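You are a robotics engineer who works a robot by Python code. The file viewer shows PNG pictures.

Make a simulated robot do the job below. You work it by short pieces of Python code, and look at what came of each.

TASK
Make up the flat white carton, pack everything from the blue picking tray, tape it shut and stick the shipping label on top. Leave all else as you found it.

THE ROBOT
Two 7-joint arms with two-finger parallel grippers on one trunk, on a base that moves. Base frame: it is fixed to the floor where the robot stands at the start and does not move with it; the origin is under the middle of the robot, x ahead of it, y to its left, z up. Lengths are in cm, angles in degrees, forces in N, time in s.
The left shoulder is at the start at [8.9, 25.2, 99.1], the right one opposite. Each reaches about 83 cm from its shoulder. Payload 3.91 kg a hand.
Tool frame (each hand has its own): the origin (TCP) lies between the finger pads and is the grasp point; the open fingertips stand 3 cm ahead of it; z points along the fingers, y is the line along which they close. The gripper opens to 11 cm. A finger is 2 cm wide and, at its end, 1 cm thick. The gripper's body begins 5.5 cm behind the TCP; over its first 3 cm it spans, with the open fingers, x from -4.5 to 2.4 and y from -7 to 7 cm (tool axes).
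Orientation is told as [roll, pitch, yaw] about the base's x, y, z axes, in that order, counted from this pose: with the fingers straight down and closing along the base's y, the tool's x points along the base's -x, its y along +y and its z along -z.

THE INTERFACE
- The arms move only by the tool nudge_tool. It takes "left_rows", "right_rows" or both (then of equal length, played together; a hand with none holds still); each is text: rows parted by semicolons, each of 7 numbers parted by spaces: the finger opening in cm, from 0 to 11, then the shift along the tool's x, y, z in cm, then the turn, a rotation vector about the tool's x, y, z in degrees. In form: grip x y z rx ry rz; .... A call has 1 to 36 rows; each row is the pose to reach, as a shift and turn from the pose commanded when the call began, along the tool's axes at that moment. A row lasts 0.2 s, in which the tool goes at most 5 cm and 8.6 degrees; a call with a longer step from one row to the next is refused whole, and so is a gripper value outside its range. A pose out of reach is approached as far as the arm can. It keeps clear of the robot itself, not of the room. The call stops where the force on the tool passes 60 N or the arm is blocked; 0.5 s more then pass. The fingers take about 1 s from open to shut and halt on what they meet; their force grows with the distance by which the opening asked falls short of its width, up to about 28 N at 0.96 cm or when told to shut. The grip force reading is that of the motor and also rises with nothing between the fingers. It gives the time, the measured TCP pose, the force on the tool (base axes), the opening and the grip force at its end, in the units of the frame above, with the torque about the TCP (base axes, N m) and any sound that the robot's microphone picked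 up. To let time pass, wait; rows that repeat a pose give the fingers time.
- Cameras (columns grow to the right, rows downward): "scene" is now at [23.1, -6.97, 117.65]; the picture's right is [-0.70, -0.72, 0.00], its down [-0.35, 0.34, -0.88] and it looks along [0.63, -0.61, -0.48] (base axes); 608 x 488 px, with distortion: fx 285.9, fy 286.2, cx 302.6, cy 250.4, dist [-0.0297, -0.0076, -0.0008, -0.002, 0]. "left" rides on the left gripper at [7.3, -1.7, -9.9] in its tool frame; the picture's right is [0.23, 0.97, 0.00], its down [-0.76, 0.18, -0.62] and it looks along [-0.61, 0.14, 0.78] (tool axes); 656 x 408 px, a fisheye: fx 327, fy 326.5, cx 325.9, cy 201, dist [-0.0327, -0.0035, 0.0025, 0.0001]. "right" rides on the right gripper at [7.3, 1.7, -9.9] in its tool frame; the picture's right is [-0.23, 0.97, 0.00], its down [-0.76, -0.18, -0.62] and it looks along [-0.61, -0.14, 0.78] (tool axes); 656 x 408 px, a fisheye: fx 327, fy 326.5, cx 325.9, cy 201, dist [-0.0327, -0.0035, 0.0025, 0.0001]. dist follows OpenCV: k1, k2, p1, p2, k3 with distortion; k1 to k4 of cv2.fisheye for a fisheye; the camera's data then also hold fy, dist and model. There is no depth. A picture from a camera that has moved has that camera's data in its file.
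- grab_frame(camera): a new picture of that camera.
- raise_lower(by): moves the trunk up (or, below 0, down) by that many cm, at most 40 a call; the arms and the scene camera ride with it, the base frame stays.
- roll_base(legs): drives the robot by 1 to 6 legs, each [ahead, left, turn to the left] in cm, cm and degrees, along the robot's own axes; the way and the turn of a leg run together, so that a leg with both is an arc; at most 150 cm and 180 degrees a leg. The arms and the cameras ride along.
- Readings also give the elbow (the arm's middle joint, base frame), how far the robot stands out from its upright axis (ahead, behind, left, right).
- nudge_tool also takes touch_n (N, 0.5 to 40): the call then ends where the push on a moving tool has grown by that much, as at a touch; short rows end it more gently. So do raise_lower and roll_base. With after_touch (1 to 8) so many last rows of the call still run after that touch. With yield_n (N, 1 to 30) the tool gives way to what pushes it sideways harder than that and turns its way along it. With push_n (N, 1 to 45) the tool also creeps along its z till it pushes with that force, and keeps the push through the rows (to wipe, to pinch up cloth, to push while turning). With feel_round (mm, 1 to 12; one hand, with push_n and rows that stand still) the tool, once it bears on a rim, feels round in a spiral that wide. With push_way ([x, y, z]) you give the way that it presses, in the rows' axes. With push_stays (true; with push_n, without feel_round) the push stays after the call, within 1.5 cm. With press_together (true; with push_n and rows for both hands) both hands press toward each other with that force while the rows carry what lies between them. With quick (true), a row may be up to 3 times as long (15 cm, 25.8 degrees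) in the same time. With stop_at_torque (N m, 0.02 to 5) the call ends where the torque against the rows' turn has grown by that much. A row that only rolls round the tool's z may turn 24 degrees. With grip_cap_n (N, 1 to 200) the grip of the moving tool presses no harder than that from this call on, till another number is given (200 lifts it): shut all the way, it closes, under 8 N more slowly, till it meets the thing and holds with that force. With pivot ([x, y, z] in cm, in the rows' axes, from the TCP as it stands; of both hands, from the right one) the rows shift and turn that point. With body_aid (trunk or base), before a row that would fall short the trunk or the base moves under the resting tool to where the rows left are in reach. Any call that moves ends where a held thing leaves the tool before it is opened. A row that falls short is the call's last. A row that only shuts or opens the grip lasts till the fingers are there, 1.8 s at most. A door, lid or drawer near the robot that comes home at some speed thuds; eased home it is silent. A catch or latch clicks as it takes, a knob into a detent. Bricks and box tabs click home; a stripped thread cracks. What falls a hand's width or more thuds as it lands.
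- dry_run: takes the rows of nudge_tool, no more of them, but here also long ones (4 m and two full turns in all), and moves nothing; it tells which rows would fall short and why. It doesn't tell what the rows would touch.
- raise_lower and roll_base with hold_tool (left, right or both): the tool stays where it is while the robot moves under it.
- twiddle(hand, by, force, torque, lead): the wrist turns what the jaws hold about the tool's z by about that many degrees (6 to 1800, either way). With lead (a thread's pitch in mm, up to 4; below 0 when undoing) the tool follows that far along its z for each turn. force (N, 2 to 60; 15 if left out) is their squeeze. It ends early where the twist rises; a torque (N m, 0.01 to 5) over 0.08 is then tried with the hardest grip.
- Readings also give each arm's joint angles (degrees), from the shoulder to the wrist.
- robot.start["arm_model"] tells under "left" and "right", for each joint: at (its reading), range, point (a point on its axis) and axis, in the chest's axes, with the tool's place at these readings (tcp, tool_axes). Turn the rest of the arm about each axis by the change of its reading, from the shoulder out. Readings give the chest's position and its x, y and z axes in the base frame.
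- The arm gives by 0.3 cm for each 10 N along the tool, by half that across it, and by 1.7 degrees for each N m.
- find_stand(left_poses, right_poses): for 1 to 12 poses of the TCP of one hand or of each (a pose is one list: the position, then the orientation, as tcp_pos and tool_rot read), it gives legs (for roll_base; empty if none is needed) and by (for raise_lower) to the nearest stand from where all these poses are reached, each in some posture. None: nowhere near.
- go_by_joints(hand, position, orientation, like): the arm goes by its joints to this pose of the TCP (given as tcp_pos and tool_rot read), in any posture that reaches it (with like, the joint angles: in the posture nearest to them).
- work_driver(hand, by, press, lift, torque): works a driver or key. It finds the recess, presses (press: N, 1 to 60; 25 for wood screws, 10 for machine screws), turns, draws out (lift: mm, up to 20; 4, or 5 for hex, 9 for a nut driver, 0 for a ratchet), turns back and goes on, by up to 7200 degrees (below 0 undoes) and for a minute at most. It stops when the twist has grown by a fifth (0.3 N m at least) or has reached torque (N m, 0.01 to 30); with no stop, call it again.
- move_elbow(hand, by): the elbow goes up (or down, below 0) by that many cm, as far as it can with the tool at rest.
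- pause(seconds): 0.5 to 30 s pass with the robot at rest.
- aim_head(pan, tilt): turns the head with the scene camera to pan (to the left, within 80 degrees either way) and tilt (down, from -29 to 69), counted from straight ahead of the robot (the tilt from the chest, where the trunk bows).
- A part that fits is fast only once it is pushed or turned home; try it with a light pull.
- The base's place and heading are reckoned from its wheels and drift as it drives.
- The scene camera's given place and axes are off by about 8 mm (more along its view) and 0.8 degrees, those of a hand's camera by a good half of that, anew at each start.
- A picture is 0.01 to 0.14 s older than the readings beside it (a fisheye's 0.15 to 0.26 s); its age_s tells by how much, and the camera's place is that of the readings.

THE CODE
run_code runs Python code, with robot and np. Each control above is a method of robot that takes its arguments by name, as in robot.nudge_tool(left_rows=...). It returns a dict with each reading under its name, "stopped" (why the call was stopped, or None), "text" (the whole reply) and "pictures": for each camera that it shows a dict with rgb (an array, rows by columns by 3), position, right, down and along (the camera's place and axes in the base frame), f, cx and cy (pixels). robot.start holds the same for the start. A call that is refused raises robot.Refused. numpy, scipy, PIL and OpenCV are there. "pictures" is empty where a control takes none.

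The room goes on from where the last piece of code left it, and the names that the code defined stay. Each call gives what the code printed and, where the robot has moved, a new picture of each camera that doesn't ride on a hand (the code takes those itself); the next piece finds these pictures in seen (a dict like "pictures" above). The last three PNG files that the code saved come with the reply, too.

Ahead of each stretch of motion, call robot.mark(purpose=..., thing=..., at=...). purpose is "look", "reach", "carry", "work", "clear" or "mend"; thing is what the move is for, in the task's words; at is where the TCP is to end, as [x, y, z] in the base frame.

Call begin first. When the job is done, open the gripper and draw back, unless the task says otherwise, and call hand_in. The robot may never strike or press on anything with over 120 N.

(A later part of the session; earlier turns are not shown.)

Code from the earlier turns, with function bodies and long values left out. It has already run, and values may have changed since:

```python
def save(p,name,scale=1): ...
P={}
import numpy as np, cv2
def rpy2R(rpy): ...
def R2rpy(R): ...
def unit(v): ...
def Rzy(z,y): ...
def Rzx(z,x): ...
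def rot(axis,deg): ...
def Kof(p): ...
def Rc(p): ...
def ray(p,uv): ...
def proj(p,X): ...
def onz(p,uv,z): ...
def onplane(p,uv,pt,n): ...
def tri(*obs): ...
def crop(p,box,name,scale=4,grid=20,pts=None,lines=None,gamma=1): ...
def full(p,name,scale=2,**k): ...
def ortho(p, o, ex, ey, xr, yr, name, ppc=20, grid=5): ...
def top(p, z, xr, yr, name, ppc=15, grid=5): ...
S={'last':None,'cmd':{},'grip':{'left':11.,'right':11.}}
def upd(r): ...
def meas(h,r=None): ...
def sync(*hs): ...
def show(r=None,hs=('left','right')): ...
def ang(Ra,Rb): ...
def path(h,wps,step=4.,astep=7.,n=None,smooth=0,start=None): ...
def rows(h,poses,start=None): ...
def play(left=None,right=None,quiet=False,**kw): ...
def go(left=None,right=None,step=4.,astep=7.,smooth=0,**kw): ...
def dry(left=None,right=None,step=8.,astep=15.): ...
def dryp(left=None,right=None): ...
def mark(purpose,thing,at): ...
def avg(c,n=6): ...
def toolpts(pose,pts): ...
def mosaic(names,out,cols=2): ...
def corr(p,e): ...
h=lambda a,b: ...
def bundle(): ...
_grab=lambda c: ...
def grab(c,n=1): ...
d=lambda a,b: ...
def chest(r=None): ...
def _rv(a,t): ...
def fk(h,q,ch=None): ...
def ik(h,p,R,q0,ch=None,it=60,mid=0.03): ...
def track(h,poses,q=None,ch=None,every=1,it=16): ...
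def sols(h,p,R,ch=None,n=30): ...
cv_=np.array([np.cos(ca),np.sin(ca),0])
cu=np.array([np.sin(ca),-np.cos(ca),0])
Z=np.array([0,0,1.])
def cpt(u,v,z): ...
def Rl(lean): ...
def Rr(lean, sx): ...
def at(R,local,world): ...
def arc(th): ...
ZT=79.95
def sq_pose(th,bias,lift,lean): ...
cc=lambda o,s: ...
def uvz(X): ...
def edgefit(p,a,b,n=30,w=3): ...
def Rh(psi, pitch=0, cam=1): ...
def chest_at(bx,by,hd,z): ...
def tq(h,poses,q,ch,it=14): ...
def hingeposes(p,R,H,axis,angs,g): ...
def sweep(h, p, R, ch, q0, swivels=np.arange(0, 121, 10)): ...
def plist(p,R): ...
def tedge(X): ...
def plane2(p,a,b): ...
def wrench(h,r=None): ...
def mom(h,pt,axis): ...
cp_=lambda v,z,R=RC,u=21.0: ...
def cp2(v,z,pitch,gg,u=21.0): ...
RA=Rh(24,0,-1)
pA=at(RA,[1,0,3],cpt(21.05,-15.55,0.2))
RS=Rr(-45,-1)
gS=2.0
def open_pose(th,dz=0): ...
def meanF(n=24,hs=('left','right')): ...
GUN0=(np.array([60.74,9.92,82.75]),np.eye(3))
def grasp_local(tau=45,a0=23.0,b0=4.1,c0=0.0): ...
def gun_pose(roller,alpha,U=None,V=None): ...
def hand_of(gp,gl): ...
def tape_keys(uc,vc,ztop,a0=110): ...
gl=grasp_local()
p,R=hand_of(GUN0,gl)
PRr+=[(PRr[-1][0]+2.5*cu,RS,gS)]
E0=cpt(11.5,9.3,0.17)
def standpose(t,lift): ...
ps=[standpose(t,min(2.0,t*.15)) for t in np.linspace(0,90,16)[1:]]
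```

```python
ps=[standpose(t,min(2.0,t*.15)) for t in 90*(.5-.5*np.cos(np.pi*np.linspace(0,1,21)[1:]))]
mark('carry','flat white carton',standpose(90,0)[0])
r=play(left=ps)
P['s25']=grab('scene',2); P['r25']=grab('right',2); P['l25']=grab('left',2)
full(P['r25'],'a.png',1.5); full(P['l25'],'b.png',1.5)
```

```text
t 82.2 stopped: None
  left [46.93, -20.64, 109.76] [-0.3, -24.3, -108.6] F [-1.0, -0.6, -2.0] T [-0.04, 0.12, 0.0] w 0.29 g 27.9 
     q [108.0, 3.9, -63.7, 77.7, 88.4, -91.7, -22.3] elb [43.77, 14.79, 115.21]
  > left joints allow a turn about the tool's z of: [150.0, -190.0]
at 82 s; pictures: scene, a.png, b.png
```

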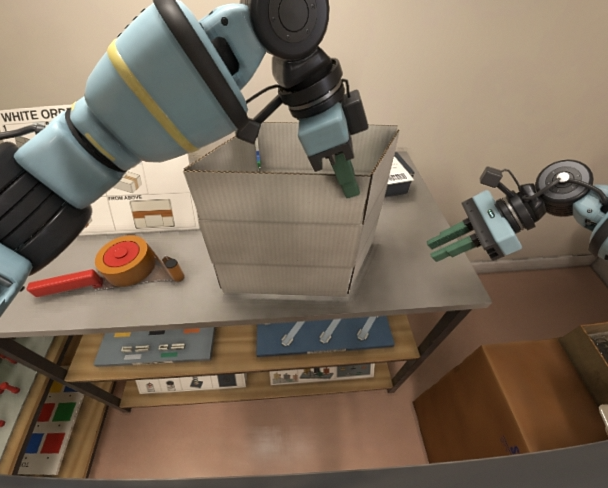

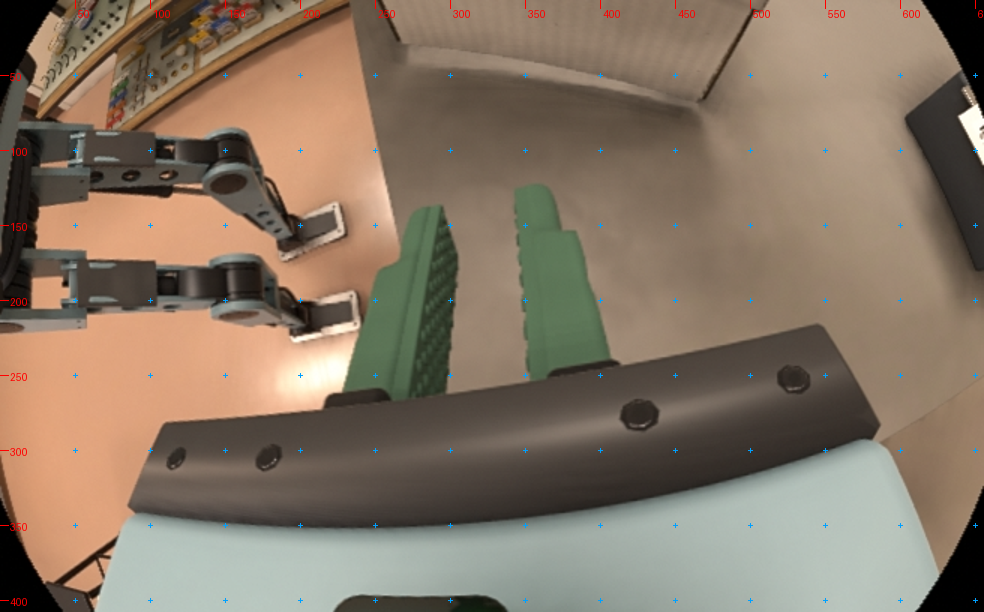

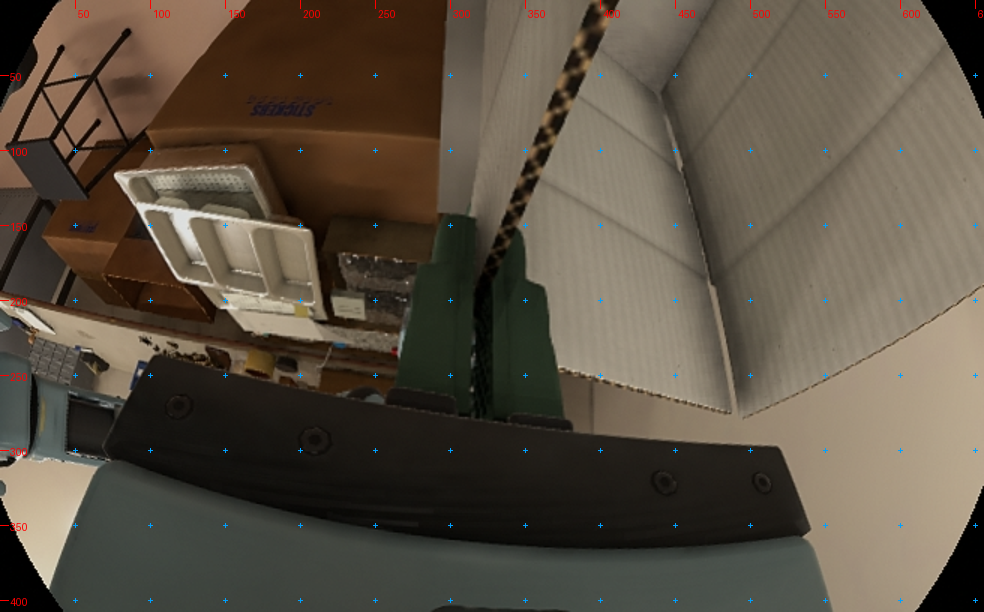

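```python
p_,R_=S['cmd']['left']
mark('carry','flat white carton',p_-[0,0,2])
r=go(left=[(p_-[0,0,1.0],R_,0),(p_-[0,0,2.6],R_,0)],step=.35,touch_n=4)
print(uvz(meas('left')[0]))
P['s26']=grab('scene',3); P['r26']=grab('right',2); P['l26']=grab('left',2)
crop(P['s26'],(170,100,430,320),'a.png',5); full(P['r26'],'b.png',2); full(P['l26'],'c.png',2)
```

```text
t 84.1 stopped: stopped in row 7 (left hand): the force on the tool changed by as much as was asked; the commanded pose now lies on the row's line, as far along as the tool got
  left [47.01, -20.65, 108.26] [0.0, -24.5, -108.8] F [-0.3, 0.3, 0.5] T [-0.16, 0.06, -0.01] w 0.29 g 28.8 
     q [106.3, 4.4, -64.3, 78.8, 87.2, -90.4, -22.4] elb [43.72, 15.2, 114.13]
  > left joints allow a turn about the tool's z of: [150.0, -190.0]
  > stopped in row 7 (left hand): the force on the tool changed by as much as was asked; the commanded pose now lies on the row's line, as far along as the tool got
[ 20.71 -10.04  28.31]
at 84 s; pictures: scene, a.png, b.png, c.png
```

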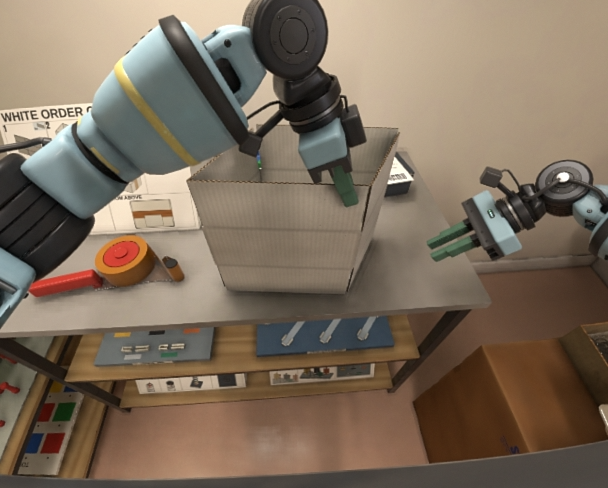

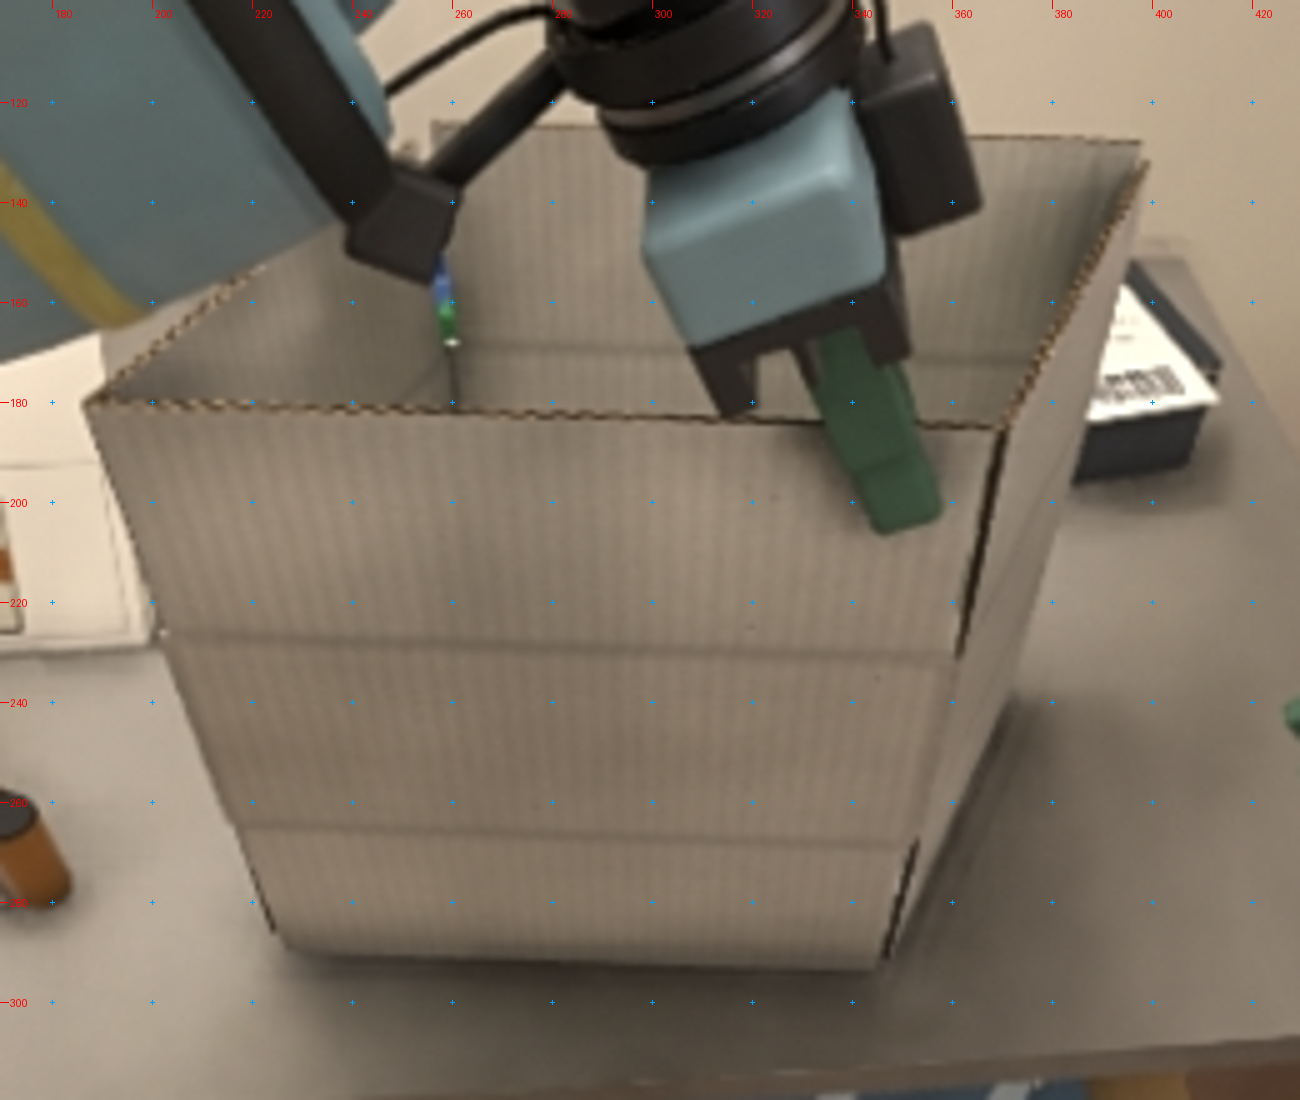

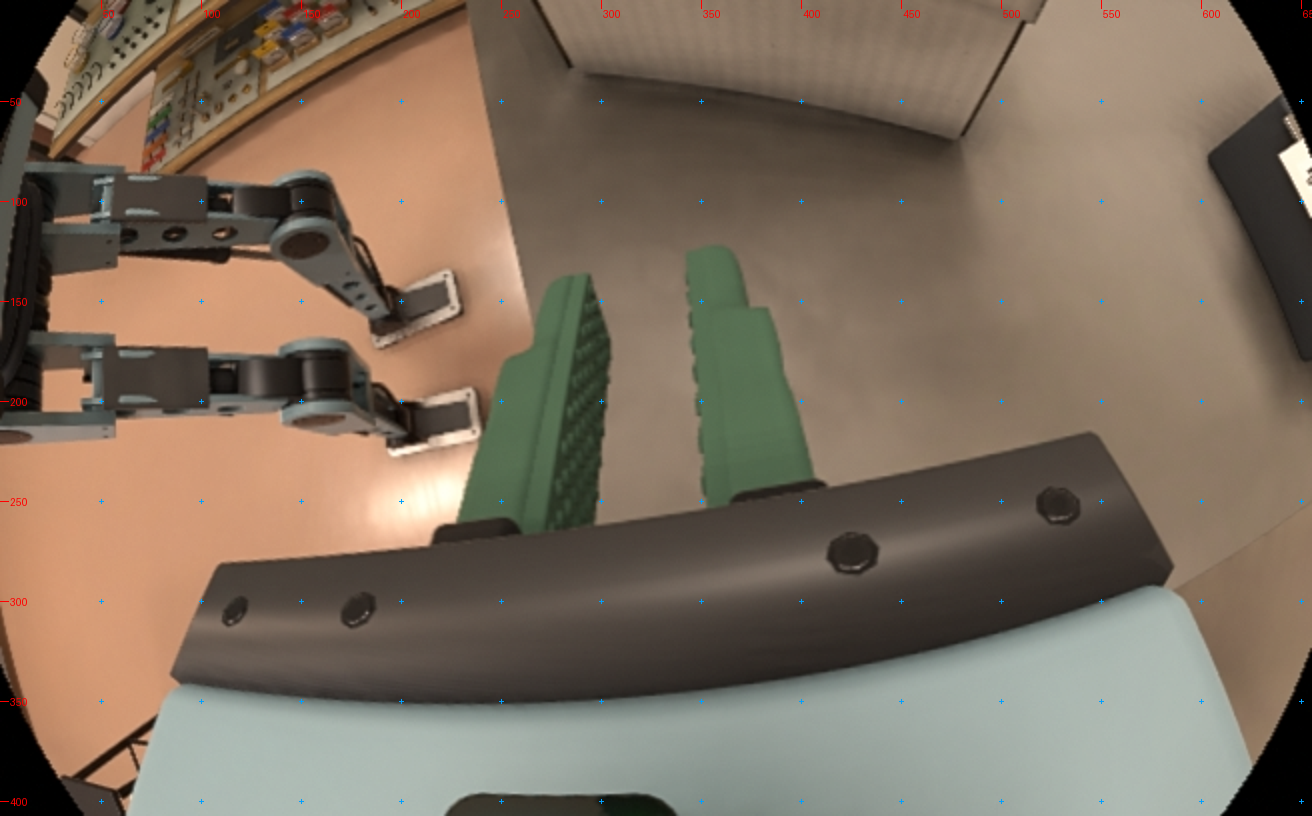

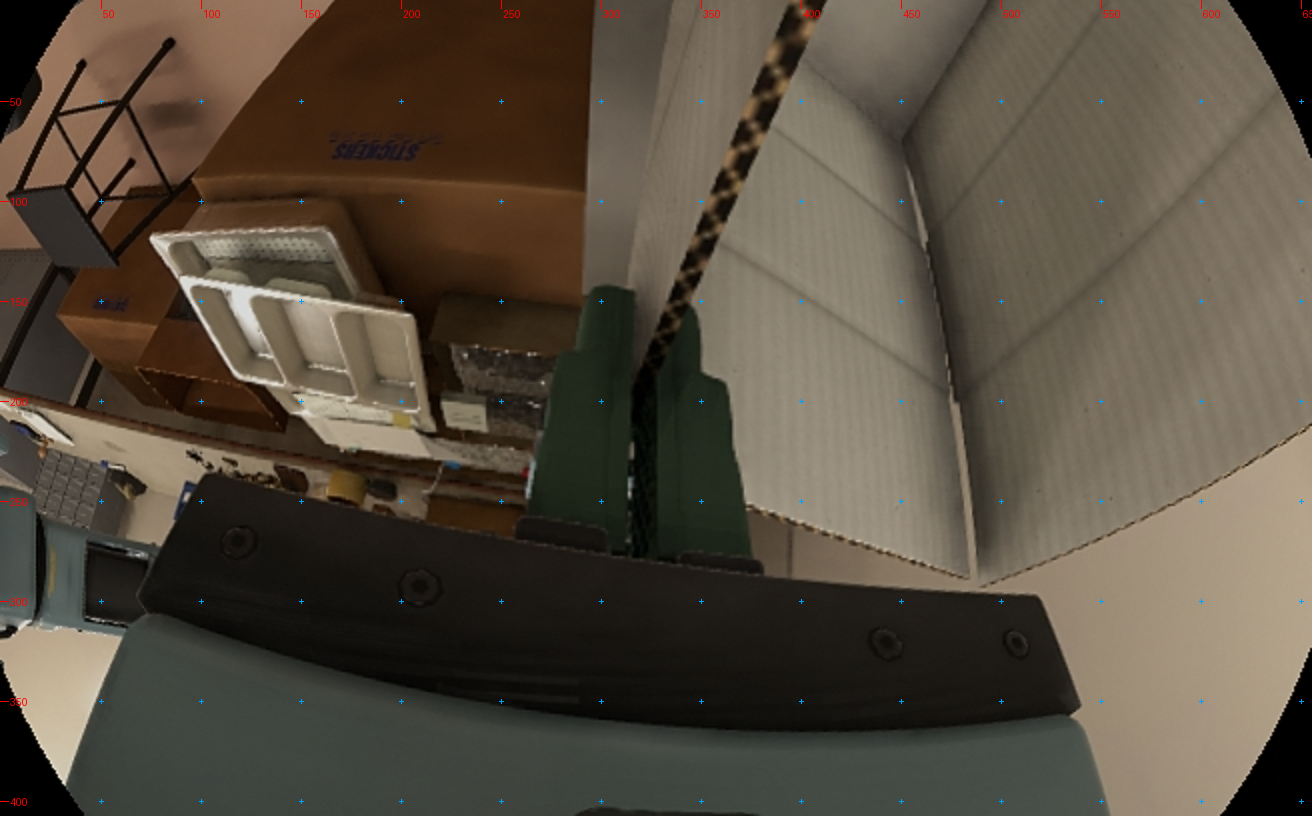

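```python
f=cc((170,100),5); s=P['s26']
for nme,px in (('A top L',f(92,402)),('A top R',f(1000,428)),('C top L',f(432,122)),('C top R',f(1141,143)),('B top far',f(1146,162))): print(nme,uvz(onz(s,px,ZT+28.3)))
print('C top R',uvz(tri((s,f(1141,143)),(P['l26'],h(980,586)))[0]),'B top far',uvz(tri((s,f(1146,162)),(P['l26'],h(970,578)))[0]))
print('A bottom R',uvz(tri((s,f(877,970)),(P['r26'],h(570,68)))[0]),uvz(onz(s,f(877,970),ZT)),'A bottom L',uvz(onz(s,f(286,950),ZT)),'far R bottom',uvz(onz(P['r26'],h(960,139),ZT)))
```

```text
A top L [-1.31 -9.74 28.3 ]
A top R [ 24.29 -10.02  28.3 ]
C top L [ 5.99  7.44 28.3 ]
C top R [31.5   7.08 28.3 ]
B top far [31.41  5.67 28.3 ]
C top R [31.46  6.99 28.38] B top far [31.67  6.57 27.95]
A bottom R [24.15 -9.95  0.06] [24.17 -9.93  0.  ] A bottom L [-1.36 -9.78  0.  ] far R bottom [31.57  6.48  0.  ]
at 84 s; pictures: none, as the robot has not moved
```

```python
BX={'u':15.1,'v':-1.55,'zh':18.9}
def minor_pose(side,phi,r=7.0,gap=0.0,lean=30,g=5,dv=0):
    # side=-1 left wall, +1 right wall
    t=np.radians(phi); e=-side*np.sin(t)*cu+np.cos(t)*Z; n=side*np.cos(t)*cu+np.sin(t)*Z
    R=Rr(-side*lean,-1); tip=cpt(BX['u']+side*13.2,BX['v']+dv,BX['zh'])+r*e+(.17+gap+abs(R[:,0]@n))*n
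    return (tip-3*R[:,2],R,g)
pl_,Rl_=S['cmd']['left']
l0=minor_pose(-1,0,gap=3.0); r0=minor_pose(1,0,gap=3.0)
wl=[(pl_,Rl_,2.5),(pl_-6*Rl_[:,2],Rl_,3),(l0[0]+[0,0,6.5]+1*cu,l0[1],5),l0]
wr=[(r0[0]+3*cu-[0,0,5],r0[1],5),r0]
for w in wl: print(uvz(w[0]))
al=[minor_pose(-1,p) for p in range(0,136,15)]; ar=[minor_pose(1,p) for p in range(0,136,15)]
track('left',path('left',wl)+al,every=4); track('right',path('right',wr)+ar,every=4)
PLl=path('left',wl); PRr=path('right',wr,n=len(PLl))
dryp(left=PLl+al,right=PRr+ar)
```

```text
[ 20.71 -10.04  28.31]
[ 18.22 -10.03  33.77]
[-2.64 -1.55 35.  ]
[-3.64 -1.55 28.5 ]
0 [ 47.  -20.6 108.3] [109.   6. -69.  79.  91. -87. -23.] elb [ 44.  16. 116.] wr [ 50. -13. 126.] 
4 [ 52.7 -12.6 114.1] [118.  17. -72.  77. 104. -88. -32.] elb [ 45.  22. 121.] wr [ 55.  -5. 131.] 
8 [ 62.5  -1.2 114.9] [119.  26. -71.  62. 110. -94. -54.] elb [ 44.  28. 121.] wr [ 66.   8. 131.] 
12 [ 61.2  -5.  108.4] [112.  25. -73.  67. 106. -87. -51.] elb [ 45.  27. 117.] wr [ 64.   4. 125.] 
16 [ 59.4 -10.4 103.7] [107.  19. -73.  67. 101. -81. -48.] elb [ 45.  23. 115.] wr [ 62.  -1. 120.] 
20 [59.7 -9.6 97.3] [101.  20. -73.  67.  97. -78. -51.] elb [ 44.  24. 111.] wr [ 63.  -1. 114.] 
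0 [ 44.8 -40.7  95.8] [ 95.  60. -76.  89. -62.  68. -66.] elb [ 10. -57. 112.] wr [ 41. -53. 110.] 
4 [ 50.4 -37.2 105.9] [112.  47. -79.  81. -69.  81. -52.] elb [ 18. -53. 117.] wr [ 47. -46. 122.] 
8 [ 53.1 -29.2 107.8] [116.  38. -81.  80. -70.  78. -43.] elb [ 22. -50. 119.] wr [ 50. -38. 124.] 
12 [ 54.4 -25.3 102.1] [110.  33. -83.  80. -74.  72. -41.] elb [ 24. -48. 116.] wr [ 51. -34. 119.] 
15 [ 54.  -26.5  97.3] [105.  35. -83.  80. -77.  69. -44.] elb [ 23. -49. 113.] wr [ 51. -36. 114.] 
21 of 21 rows: every row is in reach
at 84 s; pictures: scene
```

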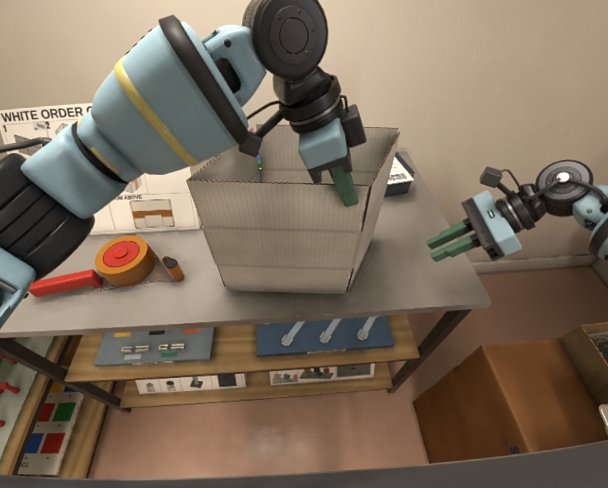

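```python
mark('reach','short bottom flaps of the carton',l0[0])
PLl=[(pl_,Rl_,2.5)]+path('left',wl[1:],smooth=1,step=3.5); PLl=[(p,R,max(g_,2.5)) for p,R,g_ in PLl]
PRr=path('right',wr,n=len(PLl),smooth=2)
r=play(left=PLl,right=PRr)
P['s27']=grab('scene',2); P['r27']=grab('right',2); P['l27']=grab('left',2)
crop(P['s27'],(130,80,450,320),'a.png',4); full(P['r27'],'b.png',1.5); full(P['l27'],'c.png',1.5)
```

```text
t 87.0 stopped: None
  left [62.64, -0.22, 108.33] [-0.2, -29.6, -108.4] F [0.6, 0.5, -0.1] T [0.03, -0.01, 0.03] w 4.99 g 0.1 
     q [103.0, 26.0, -53.9, 67.1, 93.5, -98.4, -53.6] elb [44.37, 27.63, 113.44]
  right [51.06, -35.91, 108.51] [-0.1, 30.2, -108.6] F [0.2, 0.3, 0.2] T [-0.01, 0.02, -0.02] w 4.92 g 0.0 
     q [113.6, 44.7, -76.7, 79.6, -69.2, 83.6, -49.2] elb [18.43, -52.62, 118.01]
  > left joints allow a turn about the tool's z of: [110.0, -220.0]
  > right joints allow a turn about the tool's z of: [230.0, -120.0]
at 87 s; pictures: scene, a.png, b.png, c.png
```

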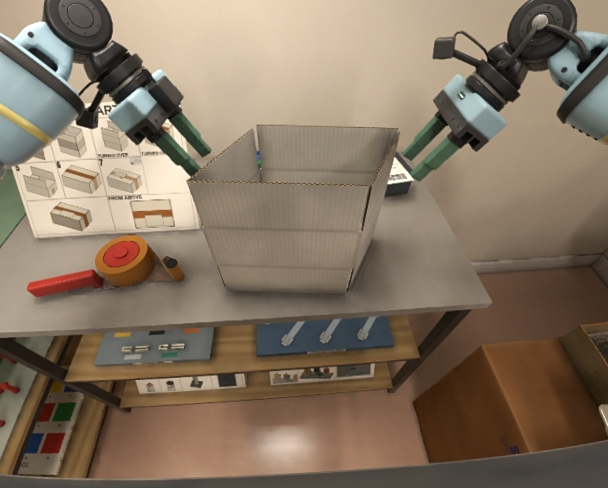

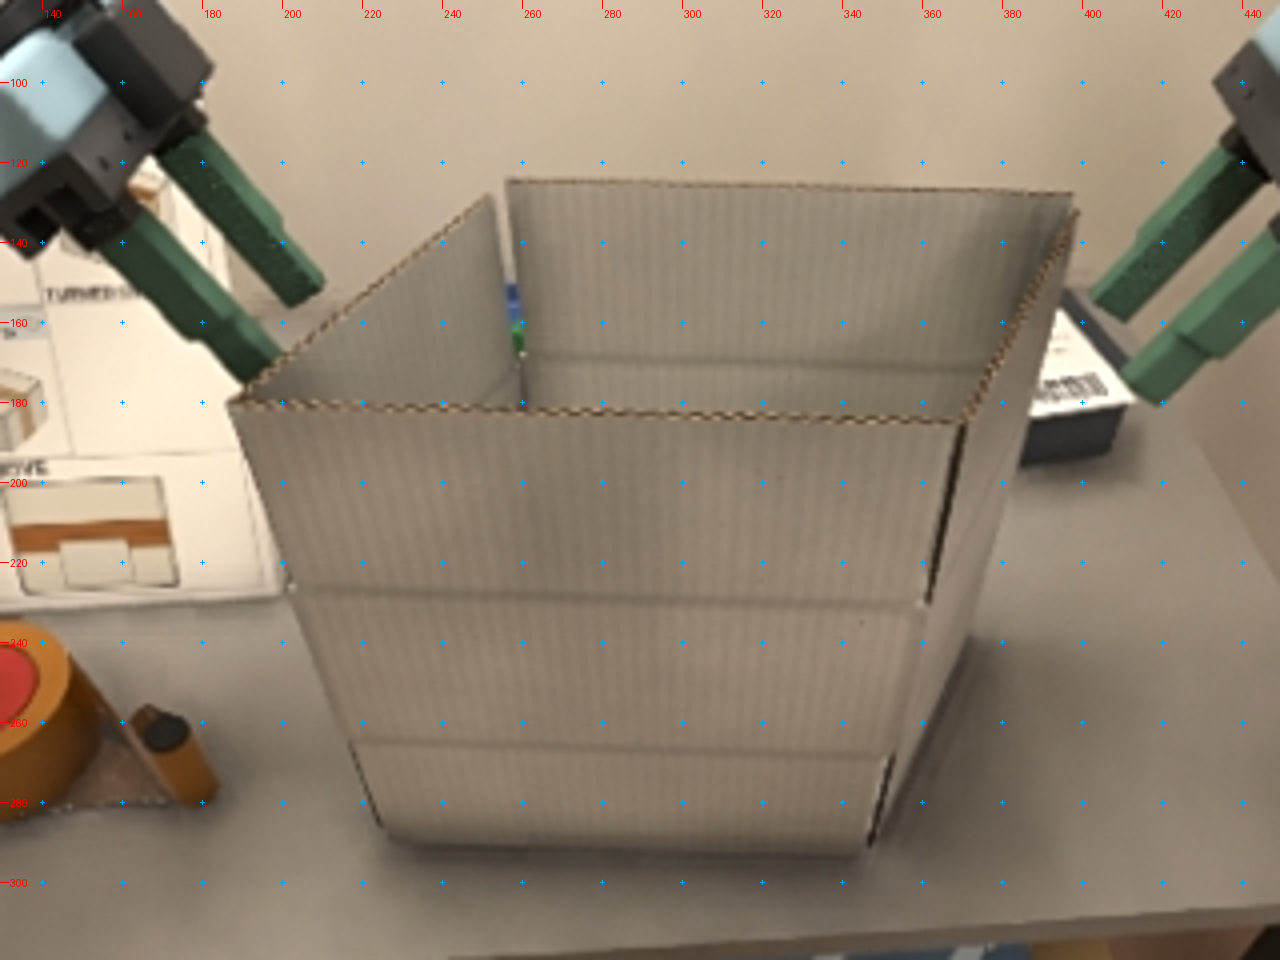

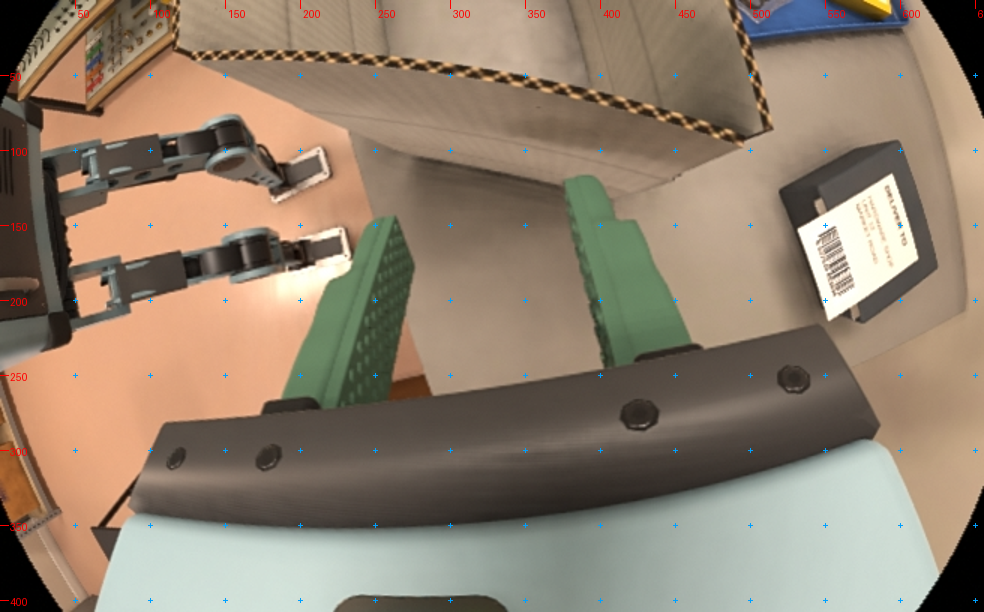

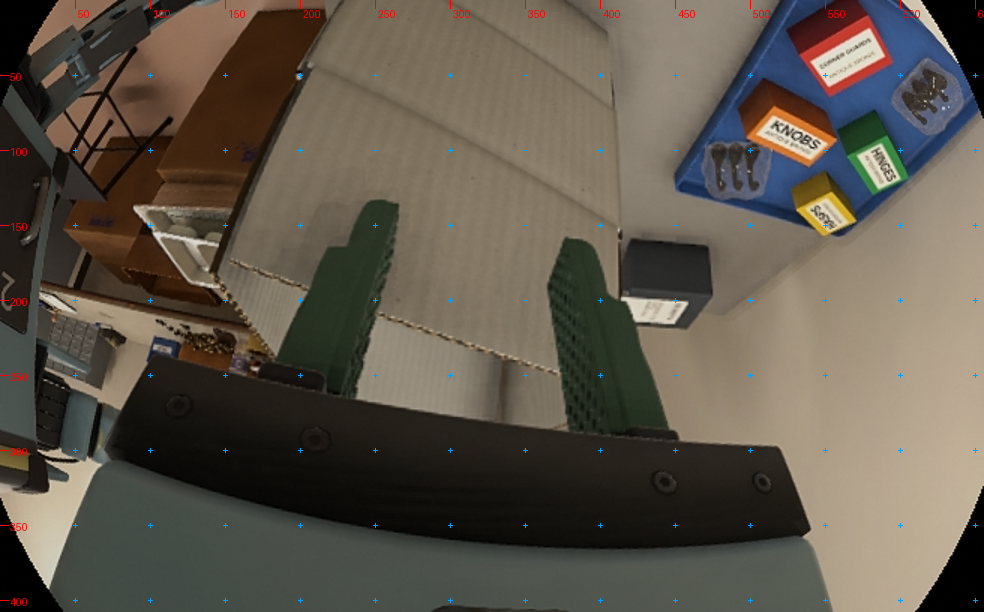

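```python
seq=[(0,2.0),(0,1.0),(0,0),(6,0),(12,0),(18,0),(25,0),(33,0),(41,0),(48,0)]
al=[minor_pose(-1,p,gap=g_) for p,g_ in seq]; ar=[minor_pose(1,p,gap=g_) for p,g_ in seq]
mark('work','short bottom flaps of the carton',al[-1][0])
r=play(left=al,right=ar,touch_n=12)
P['s28']=grab('scene',2); P['r28']=grab('right',2); P['l28']=grab('left',2)
crop(P['s28'],(130,80,450,320),'a.png',4); full(P['r28'],'b.png',1.5); full(P['l28'],'c.png',1.5)
```

```text
t 91.2 stopped: None
  left [59.93, -8.72, 106.54] [-0.2, -29.4, -108.3] F [1.5, 3.6, 2.0] T [0.04, -0.04, -0.04] w 4.99 g 0.2 
     q [102.8, 17.3, -57.3, 66.4, 90.6, -93.0, -47.5] elb [44.56, 22.56, 112.68]
  right [54.0, -27.58, 106.45] [0.1, 29.9, -108.7] F [-1.6, -4.7, 3.2] T [-0.04, 0.0, 0.03] w 4.92 g 0.1 
     q [113.6, 35.0, -80.0, 79.0, -72.1, 77.3, -41.9] elb [22.98, -48.66, 117.77]
  > left joints allow a turn about the tool's z of: [120.0, -220.0]
  > right joints allow a turn about the tool's z of: [220.0, -130.0]
at 91 s; pictures: scene, a.png, b.png, c.png
```

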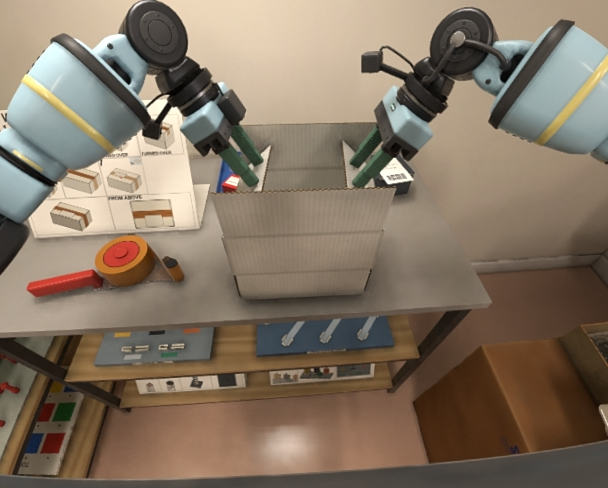

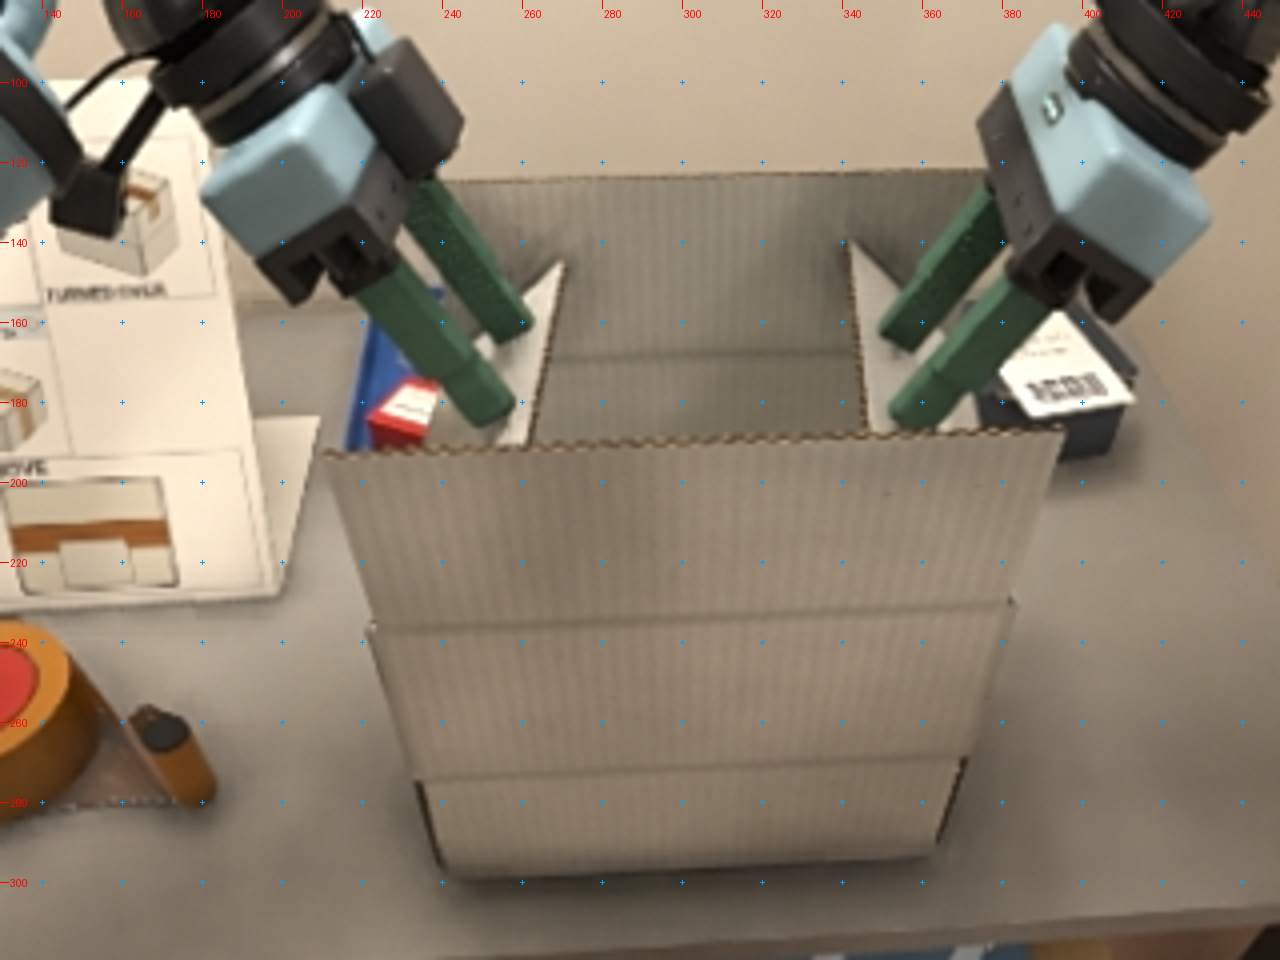

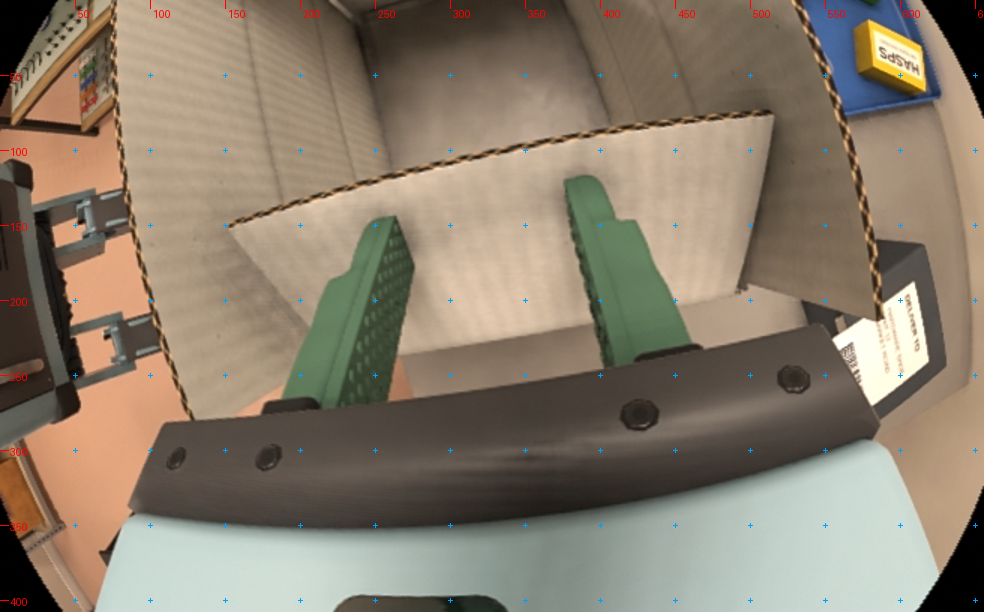

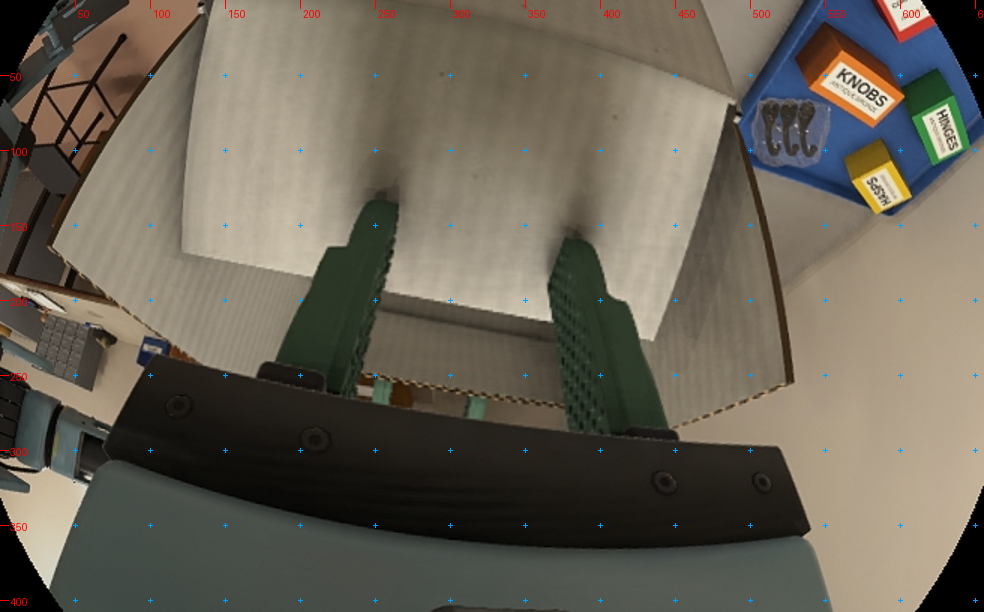

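```python
seq=[56,64,72,80,88,96,104,112,119,125,130]
al=[minor_pose(-1,p) for p in seq]; ar=[minor_pose(1,p) for p in seq]
mark('work','short bottom flaps of the carton',al[-1][0])
r=play(left=al,right=ar,touch_n=9)
print(uvz(meas('left')[0]),uvz(al[-1][0]))
P['s29']=grab('scene',2); P['r29']=grab('right',2); P['l29']=grab('left',2)
crop(P['s29'],(130,80,450,320),'a.png',4); full(P['r29'],'b.png',1.5); full(P['l29'],'c.png',1.5)
```

```text
t 93.1 stopped: stopped in row 4 (left hand): the force on the tool changed by as much as was asked; the commanded pose now lies on the row's line, as far along as the tool got
  left [59.75, -10.02, 104.97] [0.2, -29.3, -108.2] F [1.5, 1.6, 2.0] T [0.05, -0.11, 0.13] w 5.02 g 0.5 
     q [101.2, 16.2, -57.8, 67.0, 88.9, -91.0, -46.6] elb [44.47, 21.92, 111.82]
  right [54.36, -26.24, 104.77] [-0.1, 29.9, -108.6] F [-0.6, -3.3, 1.3] T [-0.06, 0.08, 0.11] w 4.92 g 0.3 
     q [112.2, 33.5, -80.5, 78.9, -73.2, 75.7, -41.3] elb [23.95, -48.29, 116.79]
  > left joints allow a turn about the tool's z of: [120.0, -220.0]
  > right joints allow a turn about the tool's z of: [220.0, -130.0]
  > stopped in row 4 (left hand): the force on the tool changed by as much as was asked; the commanded pose now lies on the row's line, as far along as the tool got
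[ 6.57 -1.36 25.02] [ 6.48 -1.55 17.85]
at 93 s; pictures: scene, a.png, b.png, c.png
```

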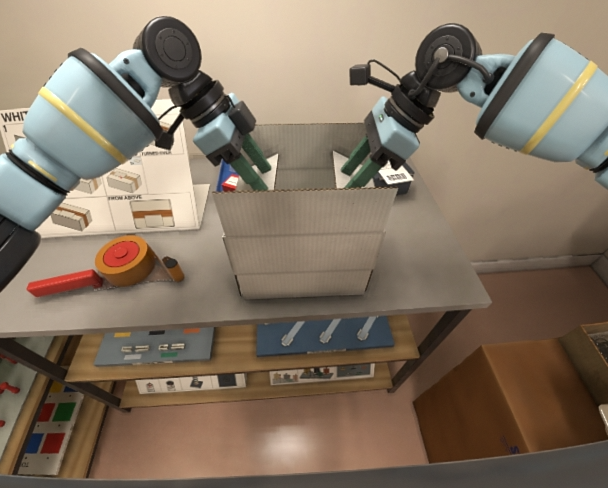

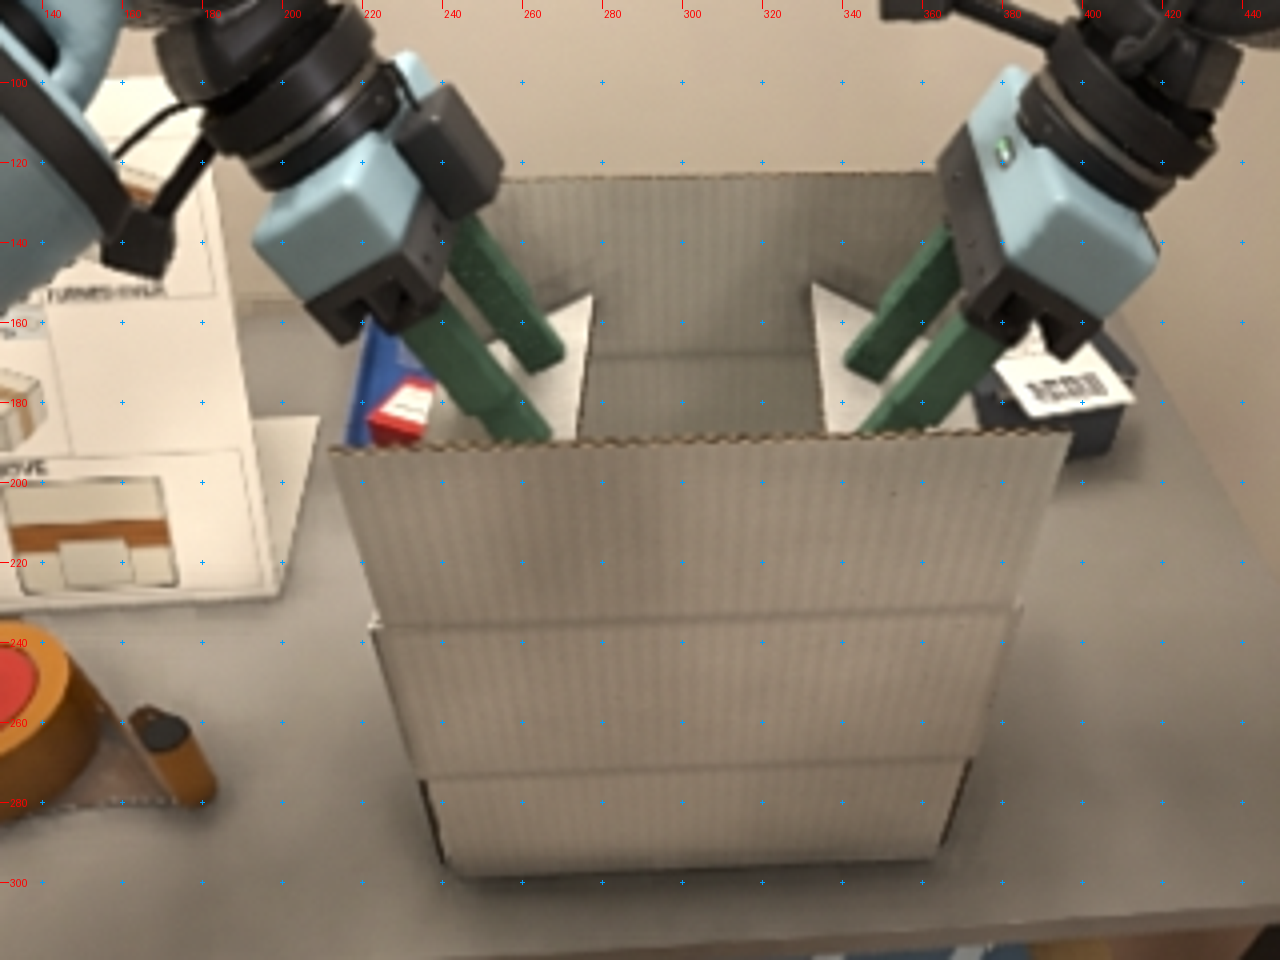

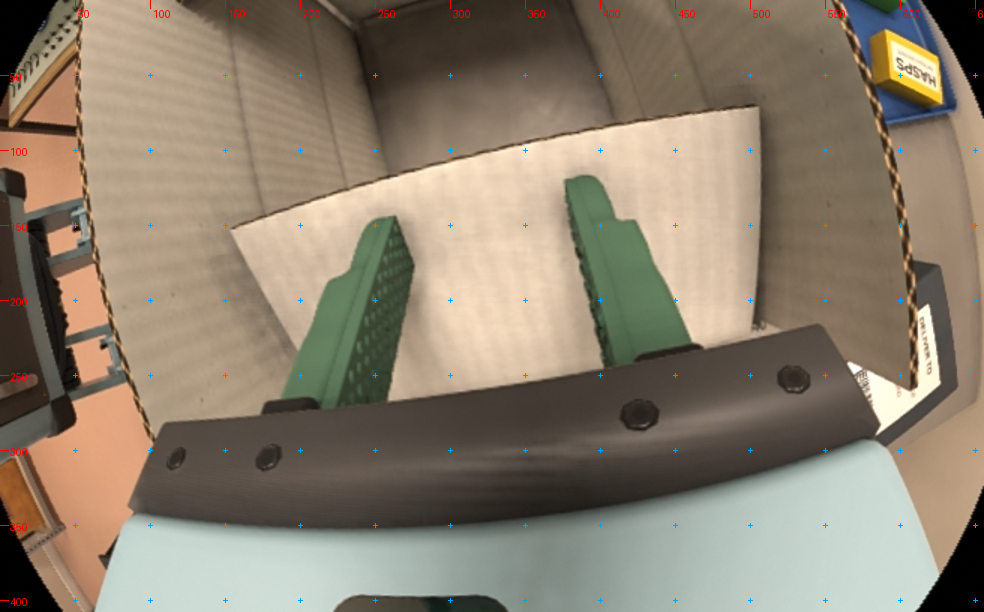

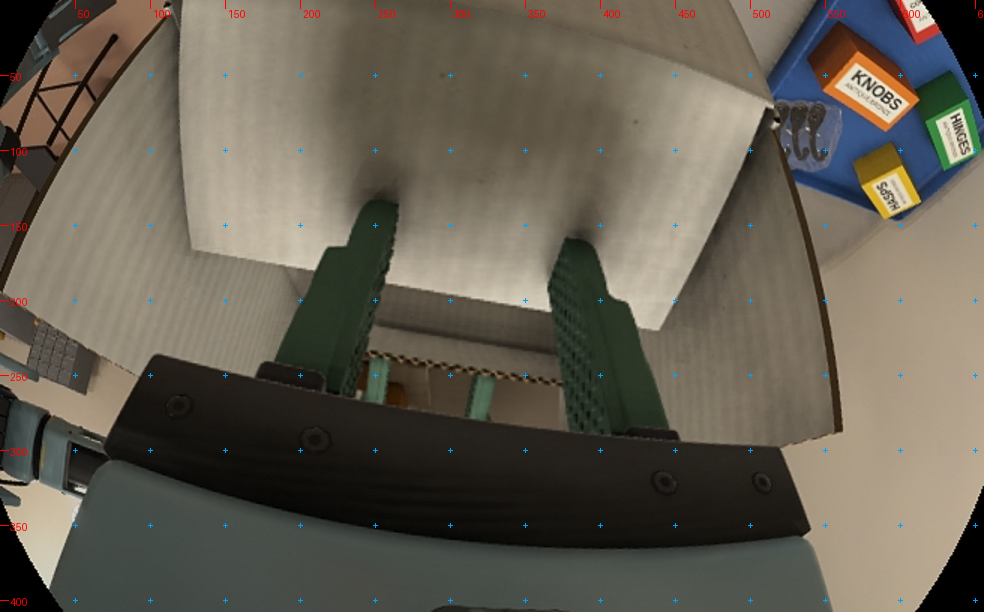

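```python
seq=[68,73,78,83,88,92]
al=[minor_pose(-1,p,r=7.2) for p in seq]; ar=[minor_pose(1,p,r=7.2) for p in seq]
mark('work','short bottom flaps of the carton',al[-1][0])
r=play(left=al+al[-1:]*2,right=ar+ar[-1:]*2,touch_n=16)
print(uvz(meas('left')[0]),uvz(al[-1][0]))
P['s30']=grab('scene',2); P['r30']=grab('right',2); P['l30']=grab('left',2)
crop(P['s30'],(130,80,450,320),'a.png',4); full(P['r30'],'b.png',1.5); full(P['l30'],'c.png',1.5)
```

```text
!! off left [-0.34  0.07  0.21] 0.5293782411359409
!! off right [0.1  0.14 0.4 ] 0.2236067750451366
t 95.0 stopped: None
  left [58.89, -10.89, 102.11] [-0.2, -30.4, -108.8] F [2.2, 0.7, 4.2] T [0.0, -0.1, 0.03] w 5.0 g 0.5 
     q [98.1, 15.7, -58.1, 67.7, 87.9, -88.6, -47.4] elb [44.11, 21.5, 110.06]
  right [54.56, -25.0, 102.3] [0.0, 30.1, -108.8] F [-2.0, -0.7, 4.3] T [-0.02, 0.06, 0.03] w 4.92 g 0.5 
     q [109.8, 32.6, -81.2, 79.7, -75.0, 72.8, -40.6] elb [24.17, -47.68, 115.74]
  > left_mean force: [1.97, 1.16, 3.48]
  > right_mean force: [-1.35, -1.57, 4.16]
  > left joints allow a turn about the tool's z of: [120.0, -220.0]
  > right joints allow a turn about the tool's z of: [240.0, -130.0]
[ 7.67 -1.9  22.16] [ 7.62 -1.55 21.95]
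at 95 s; pictures: scene, a.png, b.png, c.png
```

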